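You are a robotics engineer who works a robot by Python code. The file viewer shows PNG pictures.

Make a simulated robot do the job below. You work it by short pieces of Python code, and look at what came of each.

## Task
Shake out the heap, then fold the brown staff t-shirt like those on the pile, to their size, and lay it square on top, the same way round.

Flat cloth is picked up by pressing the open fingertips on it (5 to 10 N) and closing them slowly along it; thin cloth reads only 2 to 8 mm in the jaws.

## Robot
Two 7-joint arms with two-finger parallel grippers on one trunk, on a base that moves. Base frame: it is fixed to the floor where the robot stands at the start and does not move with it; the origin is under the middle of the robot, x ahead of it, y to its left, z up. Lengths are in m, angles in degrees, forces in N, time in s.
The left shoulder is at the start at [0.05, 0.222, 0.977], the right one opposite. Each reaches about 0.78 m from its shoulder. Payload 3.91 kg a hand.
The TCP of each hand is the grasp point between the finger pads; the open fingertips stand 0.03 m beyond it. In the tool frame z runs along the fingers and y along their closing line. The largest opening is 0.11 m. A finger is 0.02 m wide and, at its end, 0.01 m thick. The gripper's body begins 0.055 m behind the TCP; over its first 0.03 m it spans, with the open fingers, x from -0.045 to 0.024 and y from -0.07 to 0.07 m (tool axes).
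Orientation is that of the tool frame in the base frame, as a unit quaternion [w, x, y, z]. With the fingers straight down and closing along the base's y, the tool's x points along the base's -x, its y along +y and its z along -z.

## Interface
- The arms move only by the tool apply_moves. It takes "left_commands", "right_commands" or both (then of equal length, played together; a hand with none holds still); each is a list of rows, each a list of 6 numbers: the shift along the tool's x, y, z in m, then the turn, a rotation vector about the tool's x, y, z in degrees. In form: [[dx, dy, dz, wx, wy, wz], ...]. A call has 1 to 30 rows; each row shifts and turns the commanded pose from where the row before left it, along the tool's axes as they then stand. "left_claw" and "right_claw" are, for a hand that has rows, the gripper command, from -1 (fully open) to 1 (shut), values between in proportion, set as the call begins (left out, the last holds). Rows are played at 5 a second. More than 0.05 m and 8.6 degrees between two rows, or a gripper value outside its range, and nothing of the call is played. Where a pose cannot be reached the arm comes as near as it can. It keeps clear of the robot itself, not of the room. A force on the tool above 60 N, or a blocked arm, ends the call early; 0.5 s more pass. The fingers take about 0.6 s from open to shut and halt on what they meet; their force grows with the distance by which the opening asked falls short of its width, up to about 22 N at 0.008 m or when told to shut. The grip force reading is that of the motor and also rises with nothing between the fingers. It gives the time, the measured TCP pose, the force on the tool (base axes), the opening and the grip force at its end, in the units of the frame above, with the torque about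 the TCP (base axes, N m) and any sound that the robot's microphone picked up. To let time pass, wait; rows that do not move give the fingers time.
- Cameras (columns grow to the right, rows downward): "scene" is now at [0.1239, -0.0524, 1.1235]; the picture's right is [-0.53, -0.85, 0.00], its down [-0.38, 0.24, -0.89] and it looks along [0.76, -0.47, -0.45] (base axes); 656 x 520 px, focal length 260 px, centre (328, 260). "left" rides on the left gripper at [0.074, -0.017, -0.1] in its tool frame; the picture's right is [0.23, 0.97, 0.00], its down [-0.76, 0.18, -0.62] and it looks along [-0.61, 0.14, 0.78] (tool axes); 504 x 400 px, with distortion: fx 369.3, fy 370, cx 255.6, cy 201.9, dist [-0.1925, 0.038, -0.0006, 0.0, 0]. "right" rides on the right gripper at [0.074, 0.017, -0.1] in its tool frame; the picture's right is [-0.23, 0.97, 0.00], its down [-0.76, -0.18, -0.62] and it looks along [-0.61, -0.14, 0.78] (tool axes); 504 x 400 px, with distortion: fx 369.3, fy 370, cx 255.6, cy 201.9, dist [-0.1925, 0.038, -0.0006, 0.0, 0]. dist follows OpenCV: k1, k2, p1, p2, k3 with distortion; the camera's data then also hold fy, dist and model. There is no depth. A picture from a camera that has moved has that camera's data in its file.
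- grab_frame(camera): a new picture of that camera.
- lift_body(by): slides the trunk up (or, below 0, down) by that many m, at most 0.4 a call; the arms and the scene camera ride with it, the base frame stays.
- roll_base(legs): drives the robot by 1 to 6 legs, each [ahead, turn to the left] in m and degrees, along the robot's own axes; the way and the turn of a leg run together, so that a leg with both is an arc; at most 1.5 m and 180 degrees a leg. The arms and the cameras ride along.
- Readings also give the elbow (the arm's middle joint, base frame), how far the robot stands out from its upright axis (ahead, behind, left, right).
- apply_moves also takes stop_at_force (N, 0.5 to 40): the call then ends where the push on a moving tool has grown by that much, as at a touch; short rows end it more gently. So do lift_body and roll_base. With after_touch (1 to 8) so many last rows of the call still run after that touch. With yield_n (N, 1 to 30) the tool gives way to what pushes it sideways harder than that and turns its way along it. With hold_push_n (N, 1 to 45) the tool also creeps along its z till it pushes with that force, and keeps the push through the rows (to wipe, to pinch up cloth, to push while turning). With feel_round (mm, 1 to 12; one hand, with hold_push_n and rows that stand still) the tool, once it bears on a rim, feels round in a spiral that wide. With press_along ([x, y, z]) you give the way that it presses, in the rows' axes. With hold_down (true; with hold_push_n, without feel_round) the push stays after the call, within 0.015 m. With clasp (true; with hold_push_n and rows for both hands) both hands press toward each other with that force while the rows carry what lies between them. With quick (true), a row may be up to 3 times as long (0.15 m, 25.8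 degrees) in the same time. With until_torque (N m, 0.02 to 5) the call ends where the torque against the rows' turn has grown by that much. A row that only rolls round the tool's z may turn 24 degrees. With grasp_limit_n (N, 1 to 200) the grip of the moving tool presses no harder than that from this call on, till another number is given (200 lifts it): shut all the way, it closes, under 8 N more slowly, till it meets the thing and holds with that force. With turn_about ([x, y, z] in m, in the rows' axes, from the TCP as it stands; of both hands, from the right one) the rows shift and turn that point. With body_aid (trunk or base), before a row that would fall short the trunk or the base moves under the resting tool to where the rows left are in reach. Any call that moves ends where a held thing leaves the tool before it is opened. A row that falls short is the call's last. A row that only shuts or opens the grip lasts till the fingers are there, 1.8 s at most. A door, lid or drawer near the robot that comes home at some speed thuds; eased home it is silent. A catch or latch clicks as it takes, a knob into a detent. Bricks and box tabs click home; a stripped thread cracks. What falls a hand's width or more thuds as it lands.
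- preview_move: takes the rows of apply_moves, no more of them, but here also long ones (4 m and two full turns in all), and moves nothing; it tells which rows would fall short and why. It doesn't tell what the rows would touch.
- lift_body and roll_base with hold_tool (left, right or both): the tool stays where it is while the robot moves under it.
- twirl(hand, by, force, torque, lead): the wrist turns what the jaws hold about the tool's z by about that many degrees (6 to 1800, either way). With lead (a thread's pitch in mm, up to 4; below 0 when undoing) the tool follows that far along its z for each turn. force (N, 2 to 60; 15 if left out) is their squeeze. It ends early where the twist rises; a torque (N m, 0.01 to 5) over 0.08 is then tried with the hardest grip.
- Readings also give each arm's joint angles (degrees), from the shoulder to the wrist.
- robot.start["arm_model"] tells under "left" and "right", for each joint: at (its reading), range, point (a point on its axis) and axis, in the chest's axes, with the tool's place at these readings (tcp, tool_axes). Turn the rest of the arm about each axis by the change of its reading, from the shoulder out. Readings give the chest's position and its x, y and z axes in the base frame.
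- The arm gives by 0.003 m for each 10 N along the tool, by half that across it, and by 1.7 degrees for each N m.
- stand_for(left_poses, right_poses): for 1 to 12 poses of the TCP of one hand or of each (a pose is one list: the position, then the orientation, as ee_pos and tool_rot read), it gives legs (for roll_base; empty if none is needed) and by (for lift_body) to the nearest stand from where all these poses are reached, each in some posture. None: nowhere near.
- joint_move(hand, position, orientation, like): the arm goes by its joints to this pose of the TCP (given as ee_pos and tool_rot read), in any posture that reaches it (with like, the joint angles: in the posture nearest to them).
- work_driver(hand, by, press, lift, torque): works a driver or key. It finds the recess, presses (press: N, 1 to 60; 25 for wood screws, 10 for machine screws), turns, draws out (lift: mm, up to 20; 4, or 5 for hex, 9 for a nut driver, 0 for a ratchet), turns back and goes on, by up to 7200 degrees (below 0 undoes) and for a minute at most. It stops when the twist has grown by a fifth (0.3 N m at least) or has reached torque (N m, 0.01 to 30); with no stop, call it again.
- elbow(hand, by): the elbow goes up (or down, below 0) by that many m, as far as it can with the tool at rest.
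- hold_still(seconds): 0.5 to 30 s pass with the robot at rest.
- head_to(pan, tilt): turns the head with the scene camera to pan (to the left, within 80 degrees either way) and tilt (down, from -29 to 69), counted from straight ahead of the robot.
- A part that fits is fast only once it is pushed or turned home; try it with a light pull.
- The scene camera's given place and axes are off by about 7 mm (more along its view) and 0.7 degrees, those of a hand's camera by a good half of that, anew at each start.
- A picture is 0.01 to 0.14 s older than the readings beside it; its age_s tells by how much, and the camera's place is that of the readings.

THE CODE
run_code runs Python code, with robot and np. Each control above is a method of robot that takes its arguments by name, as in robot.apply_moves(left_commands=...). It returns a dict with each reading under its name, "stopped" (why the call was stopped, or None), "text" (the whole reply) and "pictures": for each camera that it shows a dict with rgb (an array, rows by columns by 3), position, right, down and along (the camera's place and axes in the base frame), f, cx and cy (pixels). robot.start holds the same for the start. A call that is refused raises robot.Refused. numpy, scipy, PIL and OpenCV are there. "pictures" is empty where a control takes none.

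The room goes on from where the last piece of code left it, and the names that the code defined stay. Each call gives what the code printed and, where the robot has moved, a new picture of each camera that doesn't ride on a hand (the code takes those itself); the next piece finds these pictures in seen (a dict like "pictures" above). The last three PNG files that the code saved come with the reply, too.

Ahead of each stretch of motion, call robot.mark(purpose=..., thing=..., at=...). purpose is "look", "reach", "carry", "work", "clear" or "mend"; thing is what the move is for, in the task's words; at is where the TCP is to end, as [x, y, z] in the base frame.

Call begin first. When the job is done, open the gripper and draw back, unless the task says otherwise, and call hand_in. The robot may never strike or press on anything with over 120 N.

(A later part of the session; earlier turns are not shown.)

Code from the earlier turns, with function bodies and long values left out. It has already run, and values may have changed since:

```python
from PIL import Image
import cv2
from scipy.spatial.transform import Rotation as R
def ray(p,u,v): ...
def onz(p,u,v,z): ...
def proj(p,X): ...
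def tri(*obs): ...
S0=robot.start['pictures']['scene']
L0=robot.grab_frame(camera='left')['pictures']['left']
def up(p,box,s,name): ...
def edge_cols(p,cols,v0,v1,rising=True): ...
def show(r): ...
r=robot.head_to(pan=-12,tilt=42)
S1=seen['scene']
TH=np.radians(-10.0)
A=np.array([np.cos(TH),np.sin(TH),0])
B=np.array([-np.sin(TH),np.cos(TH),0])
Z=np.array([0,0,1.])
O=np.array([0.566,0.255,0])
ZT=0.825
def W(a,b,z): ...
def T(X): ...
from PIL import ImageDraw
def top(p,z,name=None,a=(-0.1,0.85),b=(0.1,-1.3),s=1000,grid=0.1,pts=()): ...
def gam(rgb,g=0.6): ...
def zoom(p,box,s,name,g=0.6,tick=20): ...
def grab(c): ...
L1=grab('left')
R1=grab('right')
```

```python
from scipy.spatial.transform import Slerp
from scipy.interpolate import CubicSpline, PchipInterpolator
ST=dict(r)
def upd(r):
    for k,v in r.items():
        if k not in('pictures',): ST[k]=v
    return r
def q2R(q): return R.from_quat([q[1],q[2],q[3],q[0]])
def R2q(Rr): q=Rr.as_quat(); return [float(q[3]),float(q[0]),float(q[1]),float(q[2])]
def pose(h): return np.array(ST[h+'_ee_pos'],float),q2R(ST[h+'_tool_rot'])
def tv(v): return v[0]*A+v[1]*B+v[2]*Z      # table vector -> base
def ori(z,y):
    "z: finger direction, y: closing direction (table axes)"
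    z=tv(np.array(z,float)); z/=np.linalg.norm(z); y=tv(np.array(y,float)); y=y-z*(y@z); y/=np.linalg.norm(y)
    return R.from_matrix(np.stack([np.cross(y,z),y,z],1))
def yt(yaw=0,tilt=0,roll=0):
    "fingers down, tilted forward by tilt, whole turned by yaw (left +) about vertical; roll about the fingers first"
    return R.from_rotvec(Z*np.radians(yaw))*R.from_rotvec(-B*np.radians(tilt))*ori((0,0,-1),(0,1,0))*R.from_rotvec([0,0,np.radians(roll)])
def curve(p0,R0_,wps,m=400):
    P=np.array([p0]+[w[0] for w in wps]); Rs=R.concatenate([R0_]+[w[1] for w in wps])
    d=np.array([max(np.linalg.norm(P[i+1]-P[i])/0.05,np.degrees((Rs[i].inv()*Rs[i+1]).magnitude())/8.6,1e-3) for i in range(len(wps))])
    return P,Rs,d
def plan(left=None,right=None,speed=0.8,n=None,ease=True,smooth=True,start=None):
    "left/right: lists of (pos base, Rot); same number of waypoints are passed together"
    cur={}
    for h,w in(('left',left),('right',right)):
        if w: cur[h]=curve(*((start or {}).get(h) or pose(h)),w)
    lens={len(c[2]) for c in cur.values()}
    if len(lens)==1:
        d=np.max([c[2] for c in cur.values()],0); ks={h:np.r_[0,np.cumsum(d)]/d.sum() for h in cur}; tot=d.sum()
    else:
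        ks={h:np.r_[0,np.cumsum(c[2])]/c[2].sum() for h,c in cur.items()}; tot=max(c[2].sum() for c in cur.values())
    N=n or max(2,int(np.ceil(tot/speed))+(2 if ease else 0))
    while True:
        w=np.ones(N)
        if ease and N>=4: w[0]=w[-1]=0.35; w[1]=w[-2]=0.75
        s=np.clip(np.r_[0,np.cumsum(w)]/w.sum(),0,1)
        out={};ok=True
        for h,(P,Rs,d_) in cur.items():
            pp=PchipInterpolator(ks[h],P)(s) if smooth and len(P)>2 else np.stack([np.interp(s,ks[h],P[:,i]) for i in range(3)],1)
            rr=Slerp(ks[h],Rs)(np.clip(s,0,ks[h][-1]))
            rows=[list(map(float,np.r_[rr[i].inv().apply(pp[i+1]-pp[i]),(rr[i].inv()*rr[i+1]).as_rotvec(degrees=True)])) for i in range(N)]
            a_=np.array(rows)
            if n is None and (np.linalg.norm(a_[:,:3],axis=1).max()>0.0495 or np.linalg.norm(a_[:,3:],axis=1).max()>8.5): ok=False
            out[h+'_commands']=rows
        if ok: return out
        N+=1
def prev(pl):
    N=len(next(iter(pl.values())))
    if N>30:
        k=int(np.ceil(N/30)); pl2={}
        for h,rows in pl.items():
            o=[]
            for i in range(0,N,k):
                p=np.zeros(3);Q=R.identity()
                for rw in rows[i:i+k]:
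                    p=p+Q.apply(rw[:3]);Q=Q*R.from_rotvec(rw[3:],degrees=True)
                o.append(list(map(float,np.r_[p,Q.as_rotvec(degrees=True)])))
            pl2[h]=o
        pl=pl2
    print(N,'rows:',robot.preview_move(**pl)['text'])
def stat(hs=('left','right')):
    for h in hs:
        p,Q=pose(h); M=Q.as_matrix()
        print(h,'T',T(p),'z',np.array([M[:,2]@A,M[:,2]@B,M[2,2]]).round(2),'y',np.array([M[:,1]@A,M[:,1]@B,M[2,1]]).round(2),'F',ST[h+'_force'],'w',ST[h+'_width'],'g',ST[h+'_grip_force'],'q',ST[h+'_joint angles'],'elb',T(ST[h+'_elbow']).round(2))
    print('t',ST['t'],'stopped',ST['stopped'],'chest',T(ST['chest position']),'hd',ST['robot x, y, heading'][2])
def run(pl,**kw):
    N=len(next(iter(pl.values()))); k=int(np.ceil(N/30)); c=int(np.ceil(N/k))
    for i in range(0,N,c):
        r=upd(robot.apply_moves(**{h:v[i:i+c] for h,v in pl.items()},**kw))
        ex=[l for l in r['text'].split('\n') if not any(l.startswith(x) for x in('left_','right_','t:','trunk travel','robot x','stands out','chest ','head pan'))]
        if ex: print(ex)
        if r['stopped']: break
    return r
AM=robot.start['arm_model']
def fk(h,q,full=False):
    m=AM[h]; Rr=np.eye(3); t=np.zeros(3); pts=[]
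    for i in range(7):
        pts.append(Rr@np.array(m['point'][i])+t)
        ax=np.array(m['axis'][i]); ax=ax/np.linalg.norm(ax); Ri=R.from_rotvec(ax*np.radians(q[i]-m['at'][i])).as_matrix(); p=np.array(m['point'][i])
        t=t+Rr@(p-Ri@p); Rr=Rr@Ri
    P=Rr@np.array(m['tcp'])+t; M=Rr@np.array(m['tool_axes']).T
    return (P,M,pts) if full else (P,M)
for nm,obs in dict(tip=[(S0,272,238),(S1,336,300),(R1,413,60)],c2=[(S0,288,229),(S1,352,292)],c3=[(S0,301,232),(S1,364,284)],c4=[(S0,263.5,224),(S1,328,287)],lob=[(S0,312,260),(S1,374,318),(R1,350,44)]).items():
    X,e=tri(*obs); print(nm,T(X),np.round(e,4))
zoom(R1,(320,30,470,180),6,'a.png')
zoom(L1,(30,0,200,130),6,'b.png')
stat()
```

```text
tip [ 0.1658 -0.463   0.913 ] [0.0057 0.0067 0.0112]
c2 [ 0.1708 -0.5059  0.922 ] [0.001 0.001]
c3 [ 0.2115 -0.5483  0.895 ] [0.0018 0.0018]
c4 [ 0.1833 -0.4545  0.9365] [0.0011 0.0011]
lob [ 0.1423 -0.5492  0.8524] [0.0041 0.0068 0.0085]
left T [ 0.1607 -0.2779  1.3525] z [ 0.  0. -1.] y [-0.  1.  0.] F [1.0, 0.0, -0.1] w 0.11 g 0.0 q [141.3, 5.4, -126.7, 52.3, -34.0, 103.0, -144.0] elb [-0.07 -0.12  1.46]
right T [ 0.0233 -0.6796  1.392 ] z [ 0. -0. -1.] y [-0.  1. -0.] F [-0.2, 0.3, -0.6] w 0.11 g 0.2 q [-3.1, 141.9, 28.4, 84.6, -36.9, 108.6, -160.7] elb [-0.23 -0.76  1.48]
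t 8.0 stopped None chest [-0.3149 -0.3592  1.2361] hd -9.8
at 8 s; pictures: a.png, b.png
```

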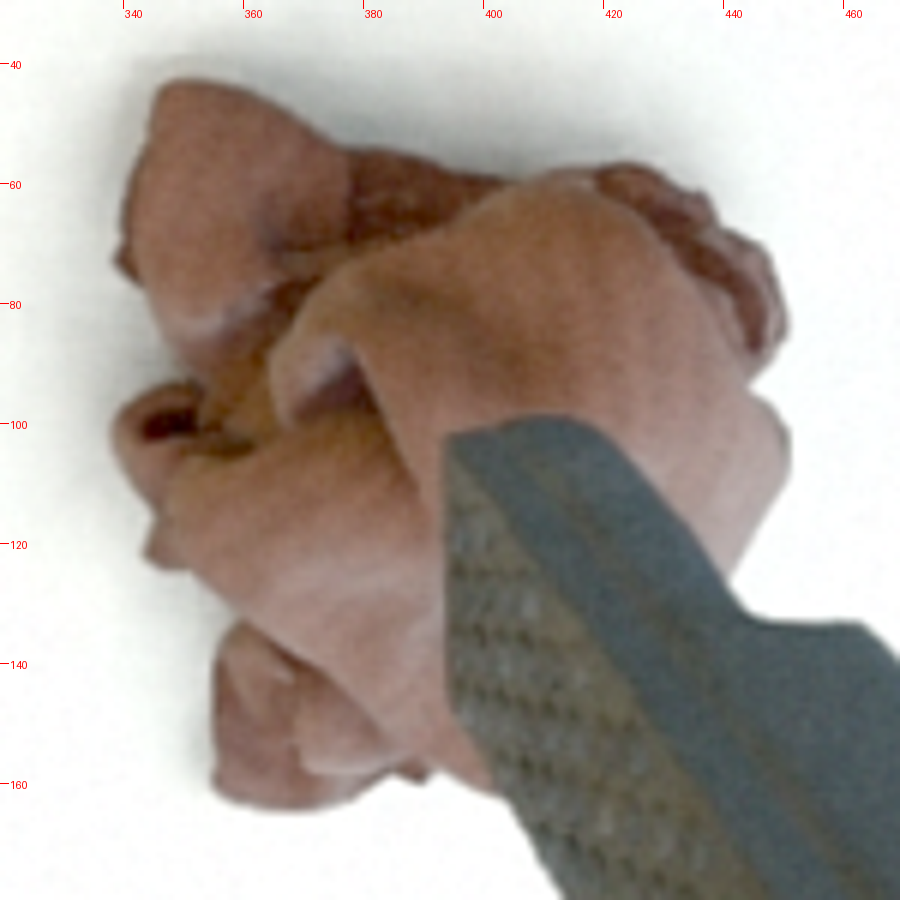

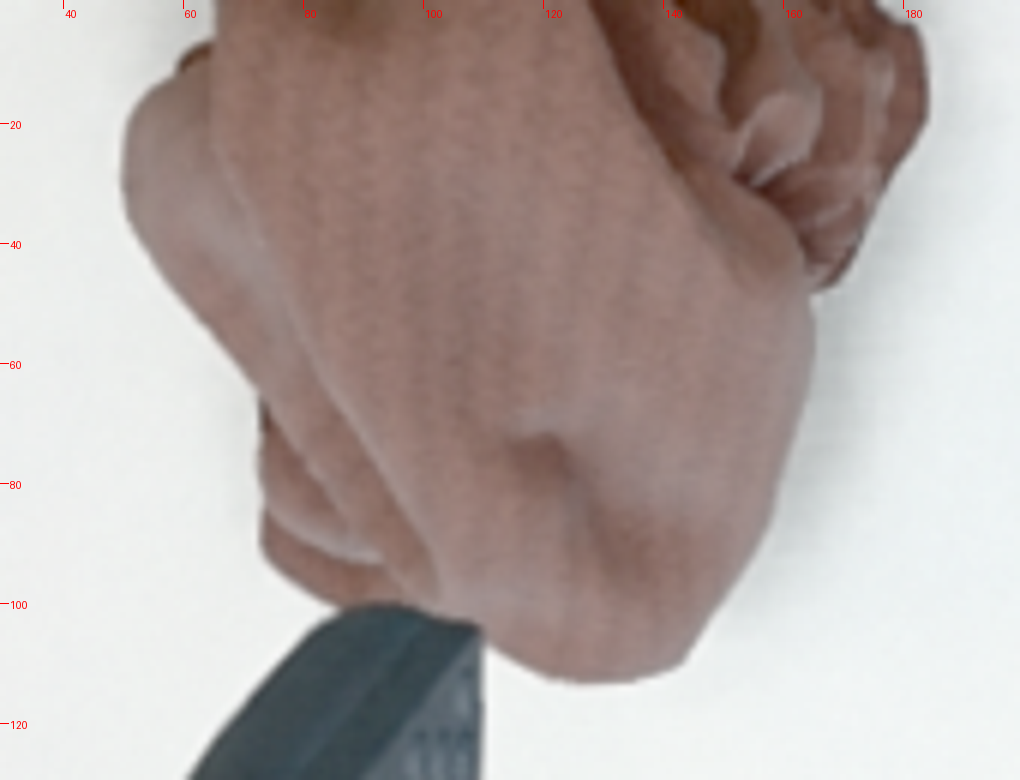

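```python
Q=yt(0,30); g=W(0.19,-0.495,0.935); pre=g-Q.apply([0,0,0.11])
pl=plan(right=[(pre,Q)])
prev(pl)
robot.mark(purpose='reach',thing='the heap (brown staff t-shirt)',at=list(g))
run(pl); stat()
R2=grab('right')
def flip(p,name,s=2,g=.7):
    Image.fromarray(gam(p['rgb'],g)[::-1,::-1]).resize((int(504*s),int(400*s)),Image.BICUBIC).save(name)
zoom(R2,(0,0,504,400),2.4,'a.png',g=.7,tick=50)
```

```text
13 rows: every row is in reach
["right joints allow a turn about the tool's z of: [250.0, -90.0]"]
left T [ 0.1608 -0.2779  1.3524] z [ 0.  0. -1.] y [-0.  1.  0.] F [1.1, 0.6, -0.1] w 0.11 g 0.0 q [141.3, 5.4, -126.7, 52.2, -34.0, 103.1, -144.0] elb [-0.07 -0.12  1.46]
right T [ 0.1351 -0.4939  1.03  ] z [ 0.5   0.   -0.87] y [0. 1. 0.] F [-2.1, -1.4, 3.5] w 0.11 g 0.1 q [-62.4, 146.8, 49.8, 121.9, -117.0, 57.1, -82.0] elb [-0.03 -0.73  1.34]
t 10.9 stopped None chest [-0.3149 -0.3592  1.2358] hd -9.8
at 11 s; pictures: scene, a.png
```

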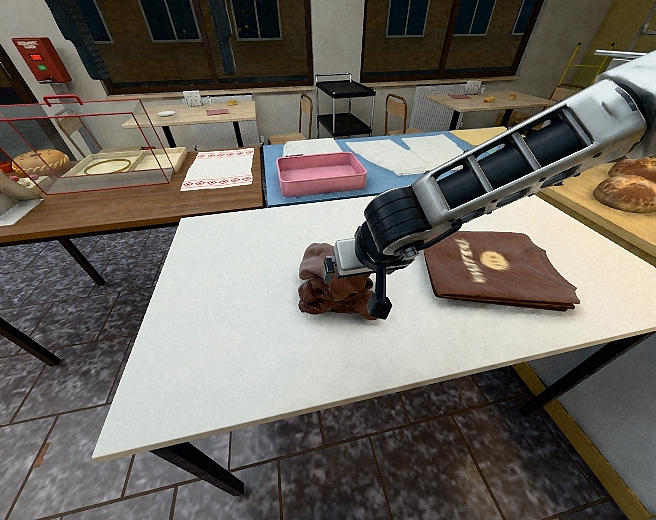

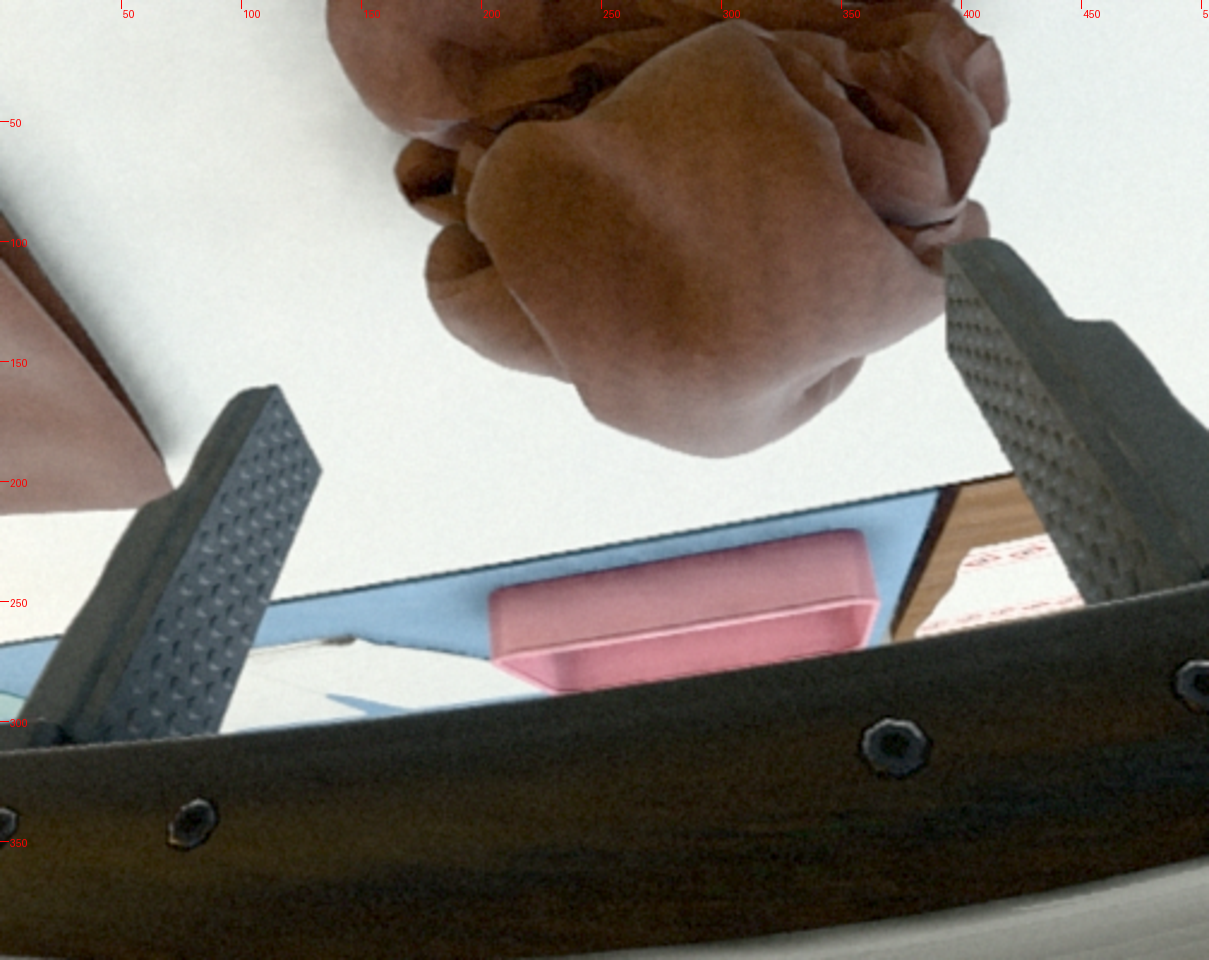

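```python
for nm,obs in dict(tip=[(S0,272,238),(S1,336,300),(R2,305,9)],c2=[(S0,288,229),(S1,352,292),(R2,236,50)],c4=[(S0,263.5,224),(S1,328,287),(R2,347,52)],tip2=[(R1,413,60),(R2,305,9)],c3=[(R1,364,92),(R2,194,85)]).items():
    X,e=tri(*obs); print(nm,T(X),np.round(e,4))
from scipy.optimize import least_squares
def chest():
    return np.array(ST['chest position']),np.array(ST['chest axes']).T if False else R.from_rotvec([0,0,np.radians(ST['robot x, y, heading'][2])]).as_matrix()
def ik(h,p,Q,q0,ch=None,w=0.0005):
    c,C=ch or chest(); pc=C.T@(p-c); Mc=C.T@Q.as_matrix(); rg=np.array(AM[h]['range'])
    def f(q):
        P,M=fk(h,q); return np.r_[(P-pc)*10,R.from_matrix(Mc.T@M).as_rotvec(),w*(q-q0)/57]
    q0=np.array(q0,float)
    s=least_squares(f,np.clip(q0,rg[:,0]+2.1,rg[:,1]-2.1),bounds=(rg[:,0]+2,rg[:,1]-2),x_scale=57)
    P,M,pts=fk(h,s.x,True)
    return s.x,np.linalg.norm(P-pc),np.degrees(R.from_matrix(Mc.T@M).magnitude()),T(c+C@pts[3])
c,C=chest(); P,M=fk('right',ST['right_joint angles']); print(c+C@P,ST['right_ee_pos'])
for q0 in ([40,20,0,80,0,0,0],[20,60,0,80,0,0,0],[0,100,0,80,0,0,-90]):
    print(ik('right',g,Q,q0))
for z in(1.6,1.7,1.75,1.8):
  for tl in (60,90,110):
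    print(z,tl,ik('right',W(0.15,-0.42,z),yt(20,tl),ST['right_joint angles']))
```

```text
tip [ 0.1641 -0.4642  0.9119] [0.0037 0.0052 0.0072]
c2 [ 0.1725 -0.504   0.9228] [0.0018 0.0035 0.005 ]
c4 [ 0.1719 -0.4491  0.9448] [0.0051 0.0055 0.0073]
tip2 [ 0.1708 -0.4547  0.9117] [0.0031 0.0031]
c3 [ 0.2143 -0.5375  0.9085] [0.0012 0.0012]
[ 0.6138 -0.2541  1.0304] [0.6133, -0.2549, 1.03]
(array([ 18.6875,  -3.7528, -13.0341, 103.6158,  -6.2401, -93.39  ,  11.9193]), np.float64(1.892498031609817e-08), np.float64(1.9955557679003133e-05), array([-0.1506, -0.5568,  0.961 ]))
(array([ 23.2227,   9.4997, -24.7974, 103.6193,   5.6173, -93.4735,  26.3797]), np.float64(1.9453265855659783e-08), np.float64(2.8063081166027704e-05), array([-0.1309, -0.6215,  0.9719]))
(array([  55.3209,   36.5355,  -72.3346,  103.6217, -144.3924,   78.4958, -115.3049]), np.float64(2.0700734956751232e-08), np.float64(6.331494275273932e-05), array([-0.054 , -0.7423,  1.0982]))
1.6 60 (array([ -32.358 ,  145.    ,   90.0051,   83.3656,  -80.7693,   56.0399, -142.5345]), np.float64(0.022882613697808595), np.float64(20.82909260720623), array([-0.127 , -0.7351,  1.4515]))
1.6 90 (array([ -34.2016,  145.    ,   90.0077,   92.8919, -109.4828,   50.6211, -121.9955]), np.float64(0.005805931556314957), np.float64(4.796528911136205), array([-0.1201, -0.7351,  1.447 ]))
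1.6 110 (array([ -32.2227,  144.9988,   80.738 ,  101.8312, -142.9386,   47.7686,  -91.0649]), np.float64(1.8232255479437568e-08), np.float64(1.0520644555133927e-05), array([-0.1248, -0.7353,  1.4499]))
1.7 60 (array([ -29.8363,  145.    ,   90.0073,   76.4902,  -79.3349,   43.6963, -148.0147]), np.float64(0.04775274310372498), np.float64(36.46192100086884), array([-0.1366, -0.7352,  1.4573]))
1.7 90 (array([ -31.8986,  145.    ,   90.0083,   81.6568, -101.9194,   35.1414, -134.0864]), np.float64(0.030802414739860395), np.float64(18.983111225626217), array([-0.1287, -0.7351,  1.4526]))
1.7 110 (array([ -34.8412,  145.    ,   90.0111,   85.9399, -129.5037,   30.9537, -113.2536]), np.float64(0.021500858318152065), np.float64(11.183680216796475), array([-0.1178, -0.7351,  1.4454]))
1.75 60 (array([ -29.0603,  145.    ,   90.0072,   73.8777,  -79.5625,   37.1924, -149.6183]), np.float64(0.06591066007601361), np.float64(44.2296979636346), array([-0.1396, -0.7352,  1.459 ]))
1.75 90 (array([ -31.2207,  145.    ,   90.0076,   77.6532, -100.2982,   28.2015, -137.5468]), np.float64(0.051241463821859276), np.float64(25.942668483695964), array([-0.1313, -0.7351,  1.4541]))
1.75 110 (array([ -33.6511,  145.    ,   90.0112,   80.3219, -125.0086,   22.8878, -118.9562]), np.float64(0.04345809737944887), np.float64(16.81302558456327), array([-0.1222, -0.7351,  1.4483]))
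1.8 60 (array([ -28.3689,  145.    ,   90.0083,   71.6294,  -80.1818,   31.2287, -150.6071]), np.float64(0.08879621778251391), np.float64(51.35794304853522), array([-0.1423, -0.7352,  1.4605]))
1.8 90 (array([ -30.416 ,  145.    ,   90.0097,   74.4211,  -99.5778,   22.6811, -139.6297]), np.float64(0.07718030249603074), np.float64(31.90301631655789), array([-0.1344, -0.7351,  1.456 ]))
1.8 110 (array([ -32.363 ,  145.    ,   90.0123,   76.1731, -122.0928,   17.5566, -122.6103]), np.float64(0.07147365177762294), np.float64(21.13798018907922), array([-0.127 , -0.7351,  1.4515]))
at 11 s; pictures: none, as the robot has not moved
```

```python
def jpath(h,q0,q1,n=11,pr=True):
    c,C=chest(); o=[]
    for s in np.linspace(0,1,n):
        P,M,pts=fk(h,np.array(q0)*(1-s)+np.array(q1)*s,True); z=C@M[:,2]
        o.append(np.r_[T(c+C@P),z@A,z@B,z[2],T(c+C@pts[3])])
    o=np.array(o)
    if pr: print(o.round(2))
    return o
qn=ST['right_joint angles']
Q=yt(0,30); g=W(0.185,-0.492,0.93)
print(ik('right',g,Q,qn))
prev(plan(right=[(g,Q),(W(0.17,-0.47,1.2),yt(10,50)),(W(0.15,-0.42,1.72),yt(20,105))]))
mid=W(0.17,-0.47,1.2)
qm=ik('right',mid,yt(10,50),qn); print(qm)
for q0 in ([110,20,-20,60,0,-30,0],[110,30,-60,60,-100,30,-100],[100,30,-90,60,-120,30,-100]):
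    s=ik('right',W(0.15,-0.42,1.72),yt(20,100),q0); print(s); jpath('right',qm[0],s[0],7)
```

```text
(array([ -64.    ,  145.    ,   31.2828,  112.0016, -132.2919,   21.4575,  -78.1743]), np.float64(0.04729840117101294), np.float64(16.738119175980074), array([-0.0316, -0.7427,  1.3299]))
27 rows: right hand would fall short: row 2, 3, 4, 22, 23, 24, 25, 26, 27 (row 2: joint 1, 2 at its end (1 is at the shoulder); short by 0.037 m and 0.0 degrees; another posture of the arm reaches the last pose; with body_aid the robot looks for a place from which the rows are in reach)
(array([ -45.3805,  141.8496,   58.366 ,  122.8672, -114.2317,   56.3995,  -94.7494]), np.float64(4.6146966825385055e-09), np.float64(7.321347770173995e-06), array([-0.0821, -0.7511,  1.4001]))
(array([121.5759,  -3.5135, -14.928 ,  63.3537,  21.2265, -79.8562,  15.9365]), np.float64(8.89168055299846e-09), np.float64(1.2171327411969797e-05), array([-0.0215, -0.5569,  1.4077]))
[[ 0.17 -0.47  1.2   0.75  0.13 -0.64 -0.08 -0.75  1.4 ]
 [ 0.18 -0.59  1.39  0.89  0.36 -0.27 -0.2  -0.84  1.38]
 [ 0.1  -0.76  1.56  0.8   0.31  0.51 -0.25 -0.88  1.27]
 [ 0.04 -0.95  1.58  0.41 -0.26  0.88 -0.19 -0.86  1.17]
 [ 0.14 -0.99  1.53  0.46 -0.68  0.57 -0.07 -0.79  1.17]
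 [ 0.26 -0.77  1.61  0.88 -0.34  0.34  0.01 -0.68  1.27]
 [ 0.15 -0.42  1.72  0.93  0.34  0.17 -0.02 -0.56  1.41]]
(array([ 144.0715,   19.4198,  -74.5625,   63.3621, -112.6322,   56.4723, -138.8441]), np.float64(7.701150444441857e-09), np.float64(1.8192851382939437e-05), array([-0.0996, -0.6613,  1.4715]))
[[ 0.17 -0.47  1.2   0.75  0.13 -0.64 -0.08 -0.75  1.4 ]
 [ 0.2  -0.7   1.35  0.9  -0.2  -0.38 -0.21 -0.83  1.39]
 [ 0.15 -0.87  1.39  0.91 -0.31 -0.28 -0.26 -0.87  1.3 ]
 [ 0.19 -0.9   1.37  0.96 -0.16 -0.22 -0.21 -0.87  1.22]
 [ 0.27 -0.79  1.43  0.99  0.12 -0.1  -0.11 -0.83  1.23]
 [ 0.27 -0.6   1.58  0.94  0.33  0.02 -0.05 -0.76  1.34]
 [ 0.15 -0.42  1.72  0.93  0.34  0.17 -0.1  -0.66  1.47]]
(array([ 146.4635,   19.9449,  -79.1989,   63.3629, -109.4392,   54.2453, -137.802 ]), np.float64(1.1514198915452075e-08), np.float64(2.6088604500474306e-05), array([-0.1086, -0.6636,  1.4767]))
[[ 0.17 -0.47  1.2   0.75  0.13 -0.64 -0.08 -0.75  1.4 ]
 [ 0.2  -0.7   1.35  0.9  -0.2  -0.38 -0.21 -0.83  1.39]
 [ 0.16 -0.87  1.38  0.91 -0.29 -0.29 -0.26 -0.87  1.3 ]
 [ 0.19 -0.89  1.36  0.96 -0.13 -0.23 -0.21 -0.87  1.22]
 [ 0.27 -0.78  1.43  0.98  0.15 -0.1  -0.11 -0.83  1.23]
 [ 0.27 -0.59  1.58  0.94  0.35  0.02 -0.05 -0.76  1.34]
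 [ 0.15 -0.42  1.72  0.93  0.34  0.17 -0.11 -0.66  1.48]]
at 11 s; pictures: scene
```

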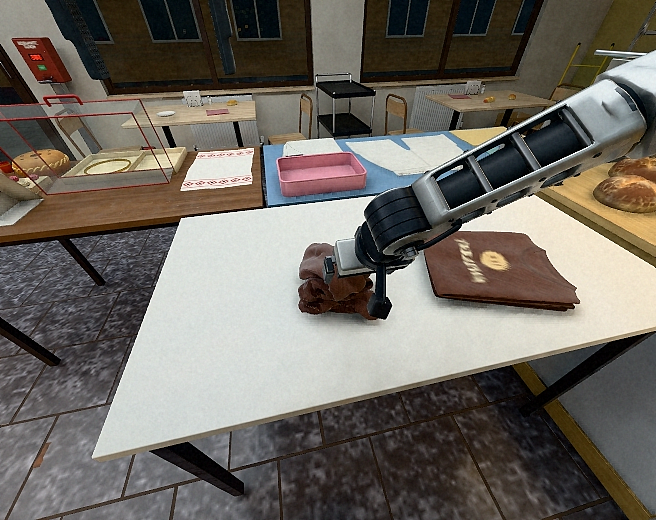

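```python
pre=g-Q.apply([0,0,0.09])
s=ik('right',pre,Q,[30,25,-40,100,10,-90,30]); print(s)
jpath('right',qn,s[0],9)
robot.mark(purpose='reach',thing='the heap (brown staff t-shirt)',at=list(g))
try:
    r=upd(robot.joint_move(hand='right',position=list(map(float,pre)),orientation=R2q(Q),like=list(map(float,s[0]))))
    print(r['text'][-400:])
except robot.Refused as e: print('refused',e)
stat()
R3=grab('right'); zoom(R3,(0,0,504,400),2,'a.png',g=.7,tick=50)
```

```text
(array([  30.3272,   18.7983,  -32.7657,  119.9397,   16.7685, -109.0671,   39.9117]), np.float64(6.460026044107986e-09), np.float64(3.904162390249782e-06), array([-0.1052, -0.6663,  0.9981]))
[[ 0.14 -0.49  1.03  0.5   0.   -0.87 -0.03 -0.73  1.34]
 [ 0.14 -0.54  1.06  0.44  0.27 -0.86 -0.1  -0.8   1.35]
 [ 0.16 -0.57  1.12  0.6   0.55 -0.59 -0.17 -0.85  1.33]
 [ 0.18 -0.63  1.19  0.84  0.54 -0.12 -0.22 -0.87  1.27]
 [ 0.19 -0.72  1.22  0.96  0.16  0.24 -0.25 -0.88  1.2 ]
 [ 0.18 -0.79  1.18  0.93 -0.3   0.2  -0.25 -0.85  1.12]
 [ 0.19 -0.77  1.08  0.85 -0.5  -0.18 -0.22 -0.81  1.05]
 [ 0.18 -0.65  1.01  0.72 -0.32 -0.61 -0.17 -0.74  1.01]
 [ 0.14 -0.49  1.01  0.5   0.   -0.87 -0.11 -0.67  1.  ]]
refused it found no way there; nothing moved
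left T [ 0.1608 -0.2779  1.3524] z [ 0.  0. -1.] y [-0.  1.  0.] F [1.1, 0.6, -0.1] w 0.11 g 0.0 q [141.3, 5.4, -126.7, 52.2, -34.0, 103.1, -144.0] elb [-0.07 -0.12  1.46]
right T [ 0.1351 -0.4939  1.03  ] z [ 0.5   0.   -0.87] y [0. 1. 0.] F [-2.1, -1.4, 3.5] w 0.11 g 0.1 q [-62.4, 146.8, 49.8, 121.9, -117.0, 57.1, -82.0] elb [-0.03 -0.73  1.34]
t 10.9 stopped None chest [-0.3149 -0.3592  1.2358] hd -9.8
at 11 s; pictures: scene, a.png
```

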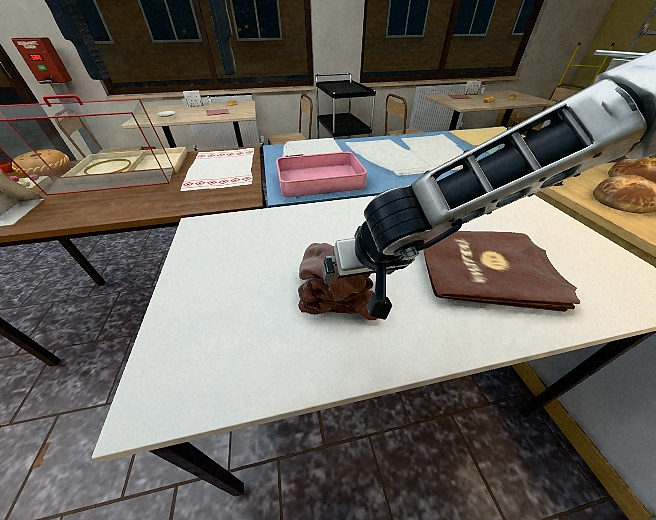

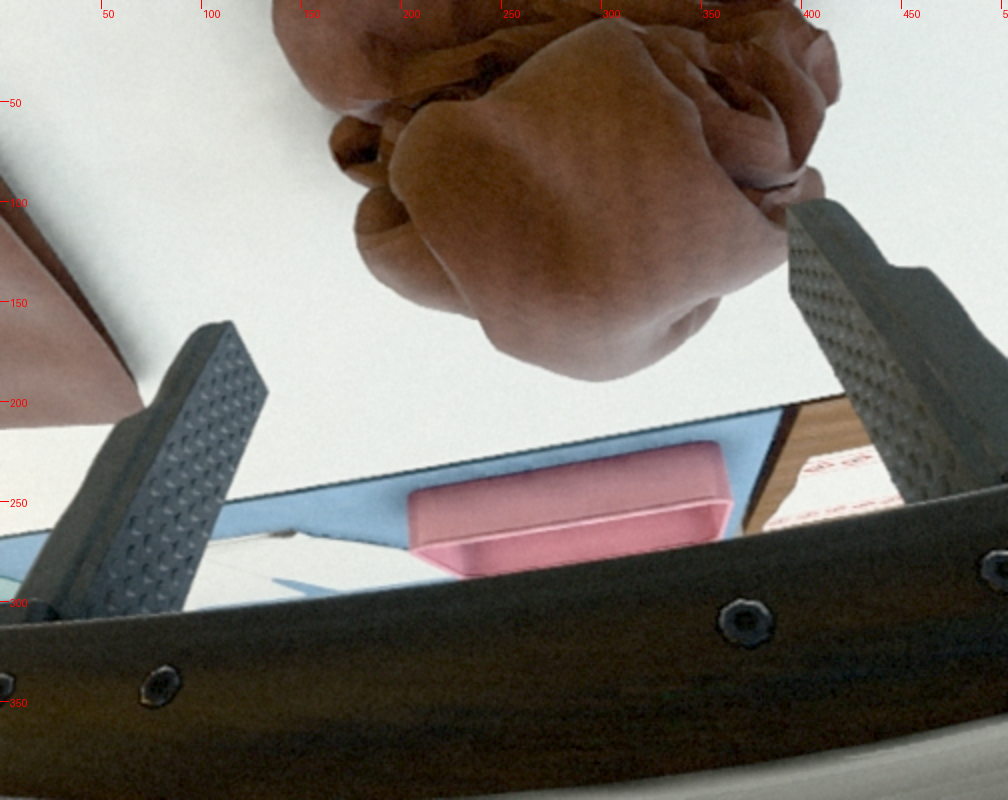

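```python
def jm(h,q=None,p=None,Q=None,like=None):
    c,C=chest()
    if q is not None:
        P,M=fk(h,q); p=c+C@P; Q=R.from_matrix(C@M); like=q
    try:
        r=upd(robot.joint_move(hand=h,position=list(map(float,p)),orientation=R2q(Q),like=list(map(float,like)))); return True
    except robot.Refused as e:
        print('refused',e); return False
qe=s[0]; qmid=0.5*(np.array(qn)+qe)
if jm('right',q=qmid):
    stat(['right'])
    jm('right',p=pre,Q=Q,like=qe)
stat()
R3=grab('right'); zoom(R3,(0,0,504,400),2,'a.png',g=.7,tick=50)
```

```text
right T [ 0.1876 -0.7201  1.2239] z [0.96 0.17 0.23] y [ 0.27 -0.83 -0.49] F [-0.4, -4.3, 2.3] w 0.11 g 0.1 q [121.9, -9.4, 133.6, 120.7, -14.0, -108.0, 76.4] elb [-0.01 -0.55  1.38]
t 21.2 stopped None chest [-0.315  -0.3591  1.2371] hd -9.8
left T [ 0.1607 -0.278   1.3525] z [ 0.  0. -1.] y [-0.  1.  0.] F [0.4, 1.1, -0.9] w 0.11 g 0.1 q [141.4, 5.3, -126.9, 52.2, -33.8, 103.0, -144.0] elb [-0.07 -0.13  1.46]
right T [ 0.1399 -0.4923  1.0075] z [ 0.5   0.   -0.86] y [0. 1. 0.] F [-0.7, -1.8, 2.2] w 0.11 g 0.1 q [46.3, 34.5, -53.2, 119.9, 33.9, -99.2, 60.3] elb [-0.07 -0.74  1.07]
t 27.1 stopped None chest [-0.315  -0.3593  1.2359] hd -9.8
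at 27 s; pictures: scene, a.png
```

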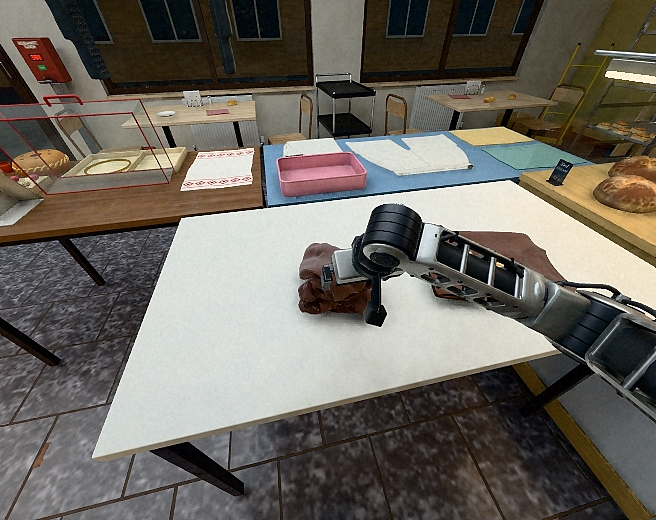

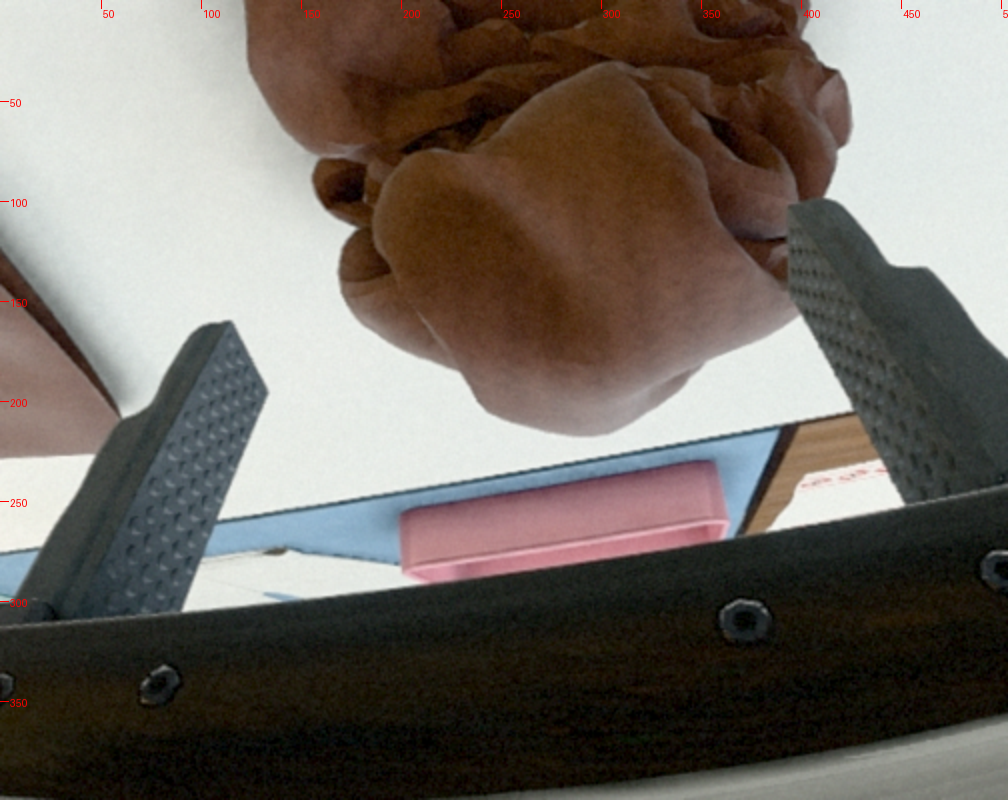

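```python
g=W(0.175,-0.492,0.928)
pl=plan(right=[(g,Q)],speed=0.6); prev(pl)
run(pl); stat(['right'])
R4=grab('right'); zoom(R4,(0,0,504,400),2,'a.png',g=.7,tick=50)
Z6=[0.]*6
r=run({'right_commands':[Z6]*4},right_claw=1); stat(['right'])
R5=grab('right'); zoom(R5,(0,0,504,400),2,'b.png',g=.7,tick=50)
```

```text
5 rows: every row is in reach
["right joints allow a turn about the tool's z of: [160.0, -280.0]"]
right T [ 0.1749 -0.4925  0.9283] z [ 0.5  -0.   -0.87] y [-0.    1.   -0.01] F [-0.1, -1.1, 1.3] w 0.11 g 0.1 q [41.5, 32.3, -57.2, 106.2, 26.8, -85.2, 56.6] elb [-0.08 -0.73  1.05]
t 28.6 stopped None chest [-0.315  -0.3593  1.2359] hd -9.8
["right joints allow a turn about the tool's z of: [160.0, -280.0]"]
right T [ 0.1748 -0.4925  0.9286] z [ 0.5  -0.   -0.87] y [ 0.  1. -0.] F [0.0, -1.0, 1.2] w 0.0067 g 17.3 q [41.4, 32.3, -57.2, 106.3, 26.8, -85.2, 56.6] elb [-0.08 -0.73  1.05]
t 32.2 stopped None chest [-0.3149 -0.3592  1.2359] hd -9.8
at 32 s; pictures: scene, a.png, b.png
```

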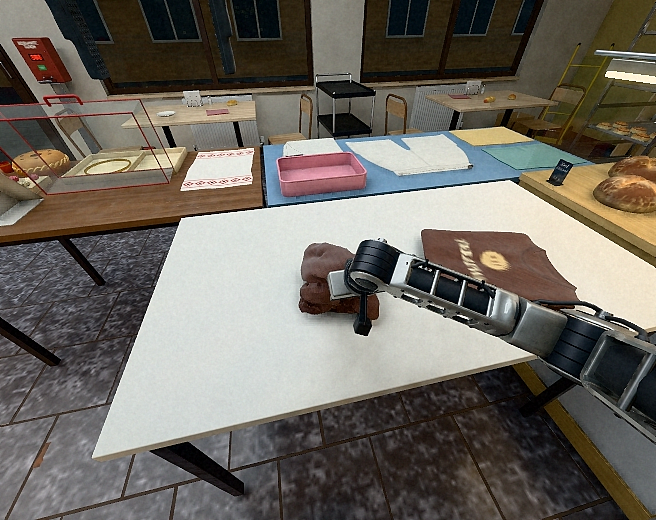

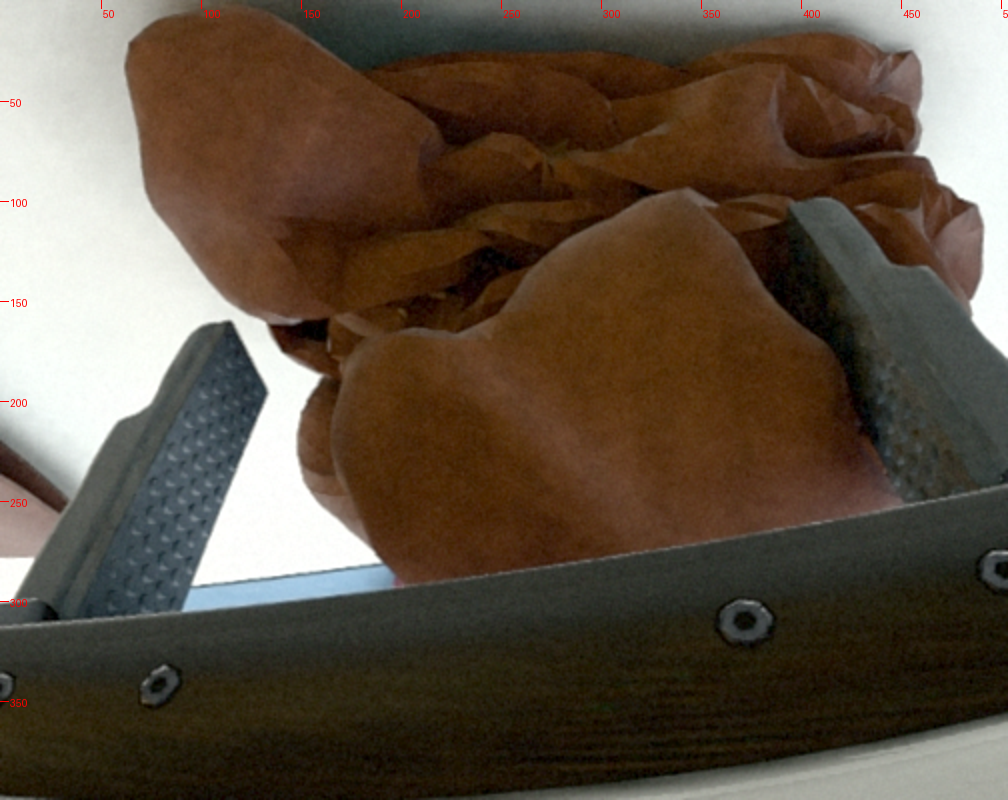

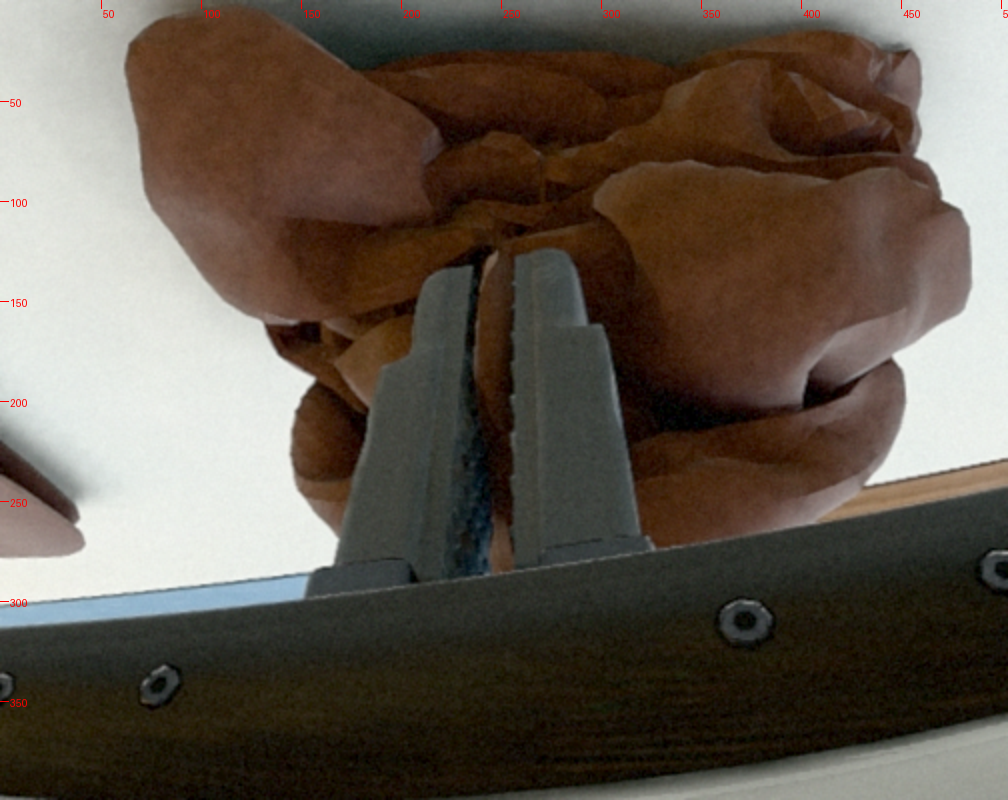

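```python
hi=W(0.19,-0.50,1.76); Qh=yt(10,112)
pl=plan(right=[(W(0.185,-0.495,1.2),yt(3,55)),(hi,Qh)],speed=0.9); prev(pl)
robot.mark(purpose='work',thing='shake out the heap',at=list(hi))
run(pl); stat()
r=upd(robot.head_to(pan=-18,tilt=12))
S2=grab('scene'); zoom(S2,(178,0,478,520),2.2,'a.png')
```

```text
21 rows: every row is in reach
["right joints allow a turn about the tool's z of: [180.0, -220.0]"]
left T [ 0.1609 -0.2781  1.3524] z [ 0.  0. -1.] y [-0.  1.  0.] F [0.1, 1.0, -0.2] w 0.11 g 0.0 q [141.4, 5.3, -126.9, 52.4, -33.9, 102.9, -144.0] elb [-0.07 -0.12  1.46]
right T [ 0.193  -0.4991  1.7597] z [0.92 0.16 0.37] y [-0.18  0.98 -0.  ] F [0.3, -2.4, -0.4] w 0.0066 g 16.4 q [125.4, 10.0, -33.3, 55.5, 27.7, -59.4, 21.6] elb [-0.03 -0.62  1.42]
t 36.9 stopped None chest [-0.3147 -0.3592  1.2365] hd -9.8
at 39 s; pictures: scene, a.png
```

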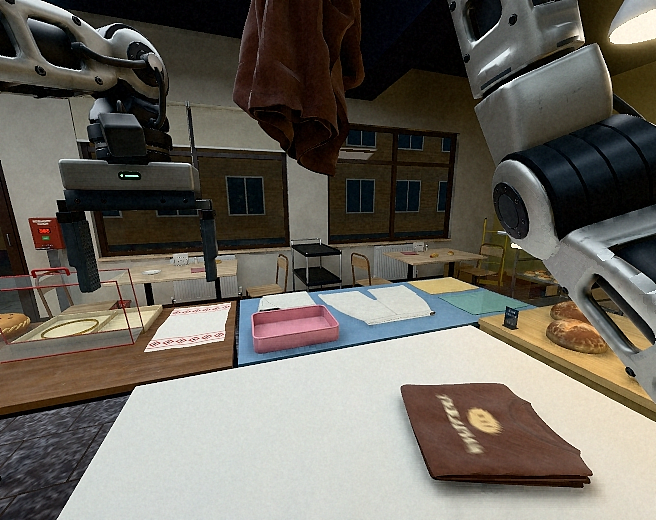

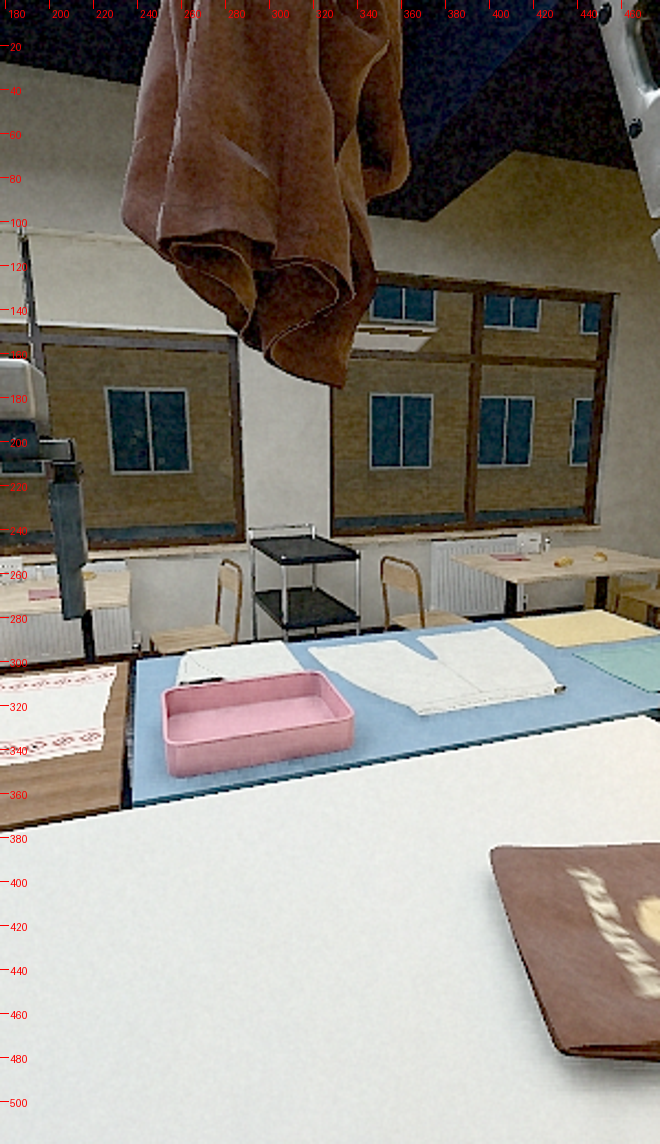

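```python
r=upd(robot.head_to(pan=-16,tilt=-18))
S3=grab('scene'); zoom(S3,(200,80,440,360),4,'a.png')
R6=grab('right'); zoom(R6,(0,0,504,400),2,'b.png',g=.6,tick=50)
print(T(S3['position']))
```

```text
[-0.1925 -0.3825  1.4592]
at 41 s; pictures: scene, a.png, b.png
```

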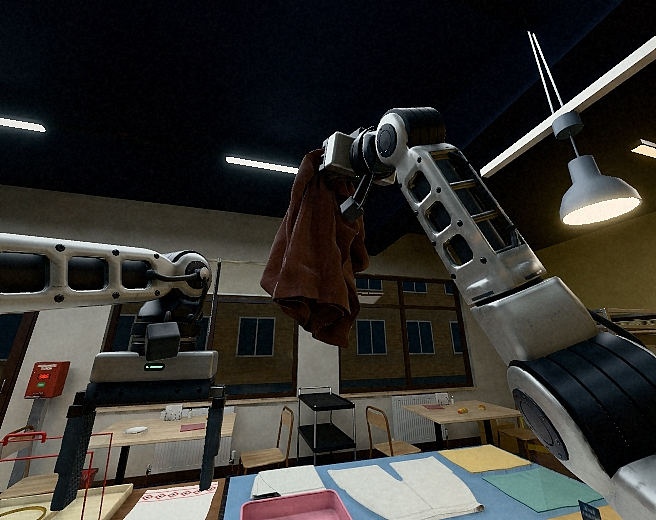

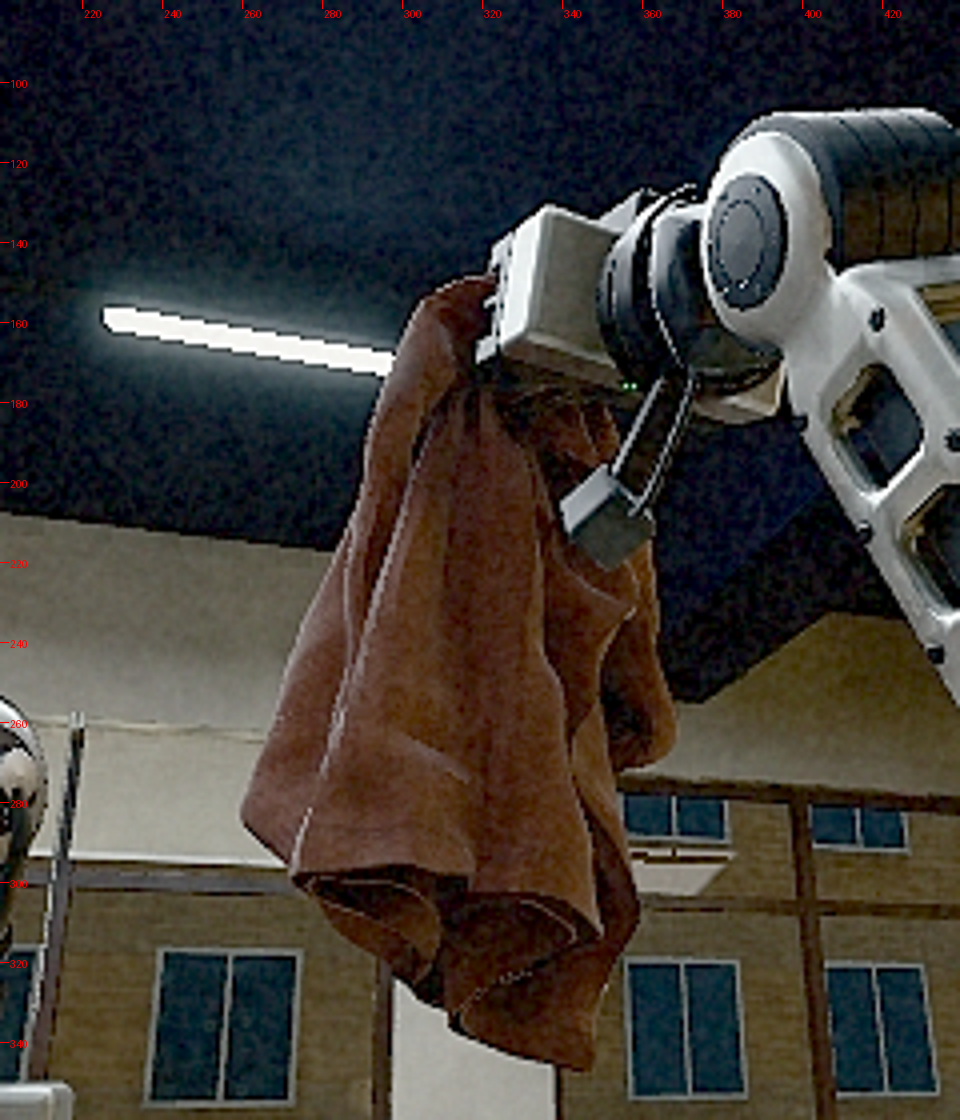

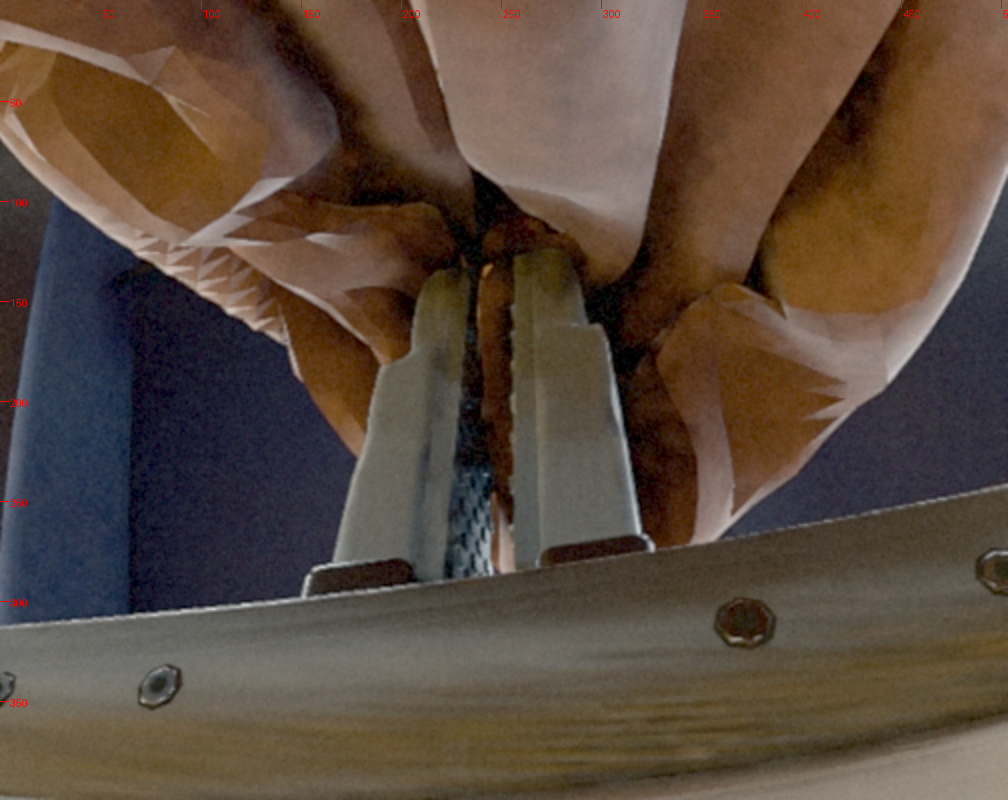

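```python
zoom(S2,(220,40,380,190),6,'a.png',g=.5,tick=10)
zoom(S3,(245,215,405,365),6,'b.png',g=.5,tick=10)
print(T(S2['position']),T(S3['position']))
for nm,obs in dict(low=[(S2,333,175),(S3,346,346)],m=[(S2,299,160),(S3,311,333)],l=[(S2,232,98),(S3,260,281)],h1=[(S2,249,109),(S3,272,297)],h2=[(S2,339,131),(S3,349,312)]).items():
    X,e=tri(*obs); print(nm,T(X),np.round(e,4))
```

```text
[-0.1785 -0.3901  1.4091] [-0.1925 -0.3825  1.4592]
low [ 0.2421 -0.5355  1.457 ] [0.0016 0.0016]
m [ 0.2459 -0.4781  1.4777] [0.0006 0.0006]
l [ 0.2824 -0.3872  1.5683] [0.0022 0.0022]
h1 [ 0.183  -0.4056  1.5236] [0.0006 0.0006]
h2 [ 0.1731 -0.5184  1.5051] [0. 0.]
at 41 s; pictures: a.png, b.png
```

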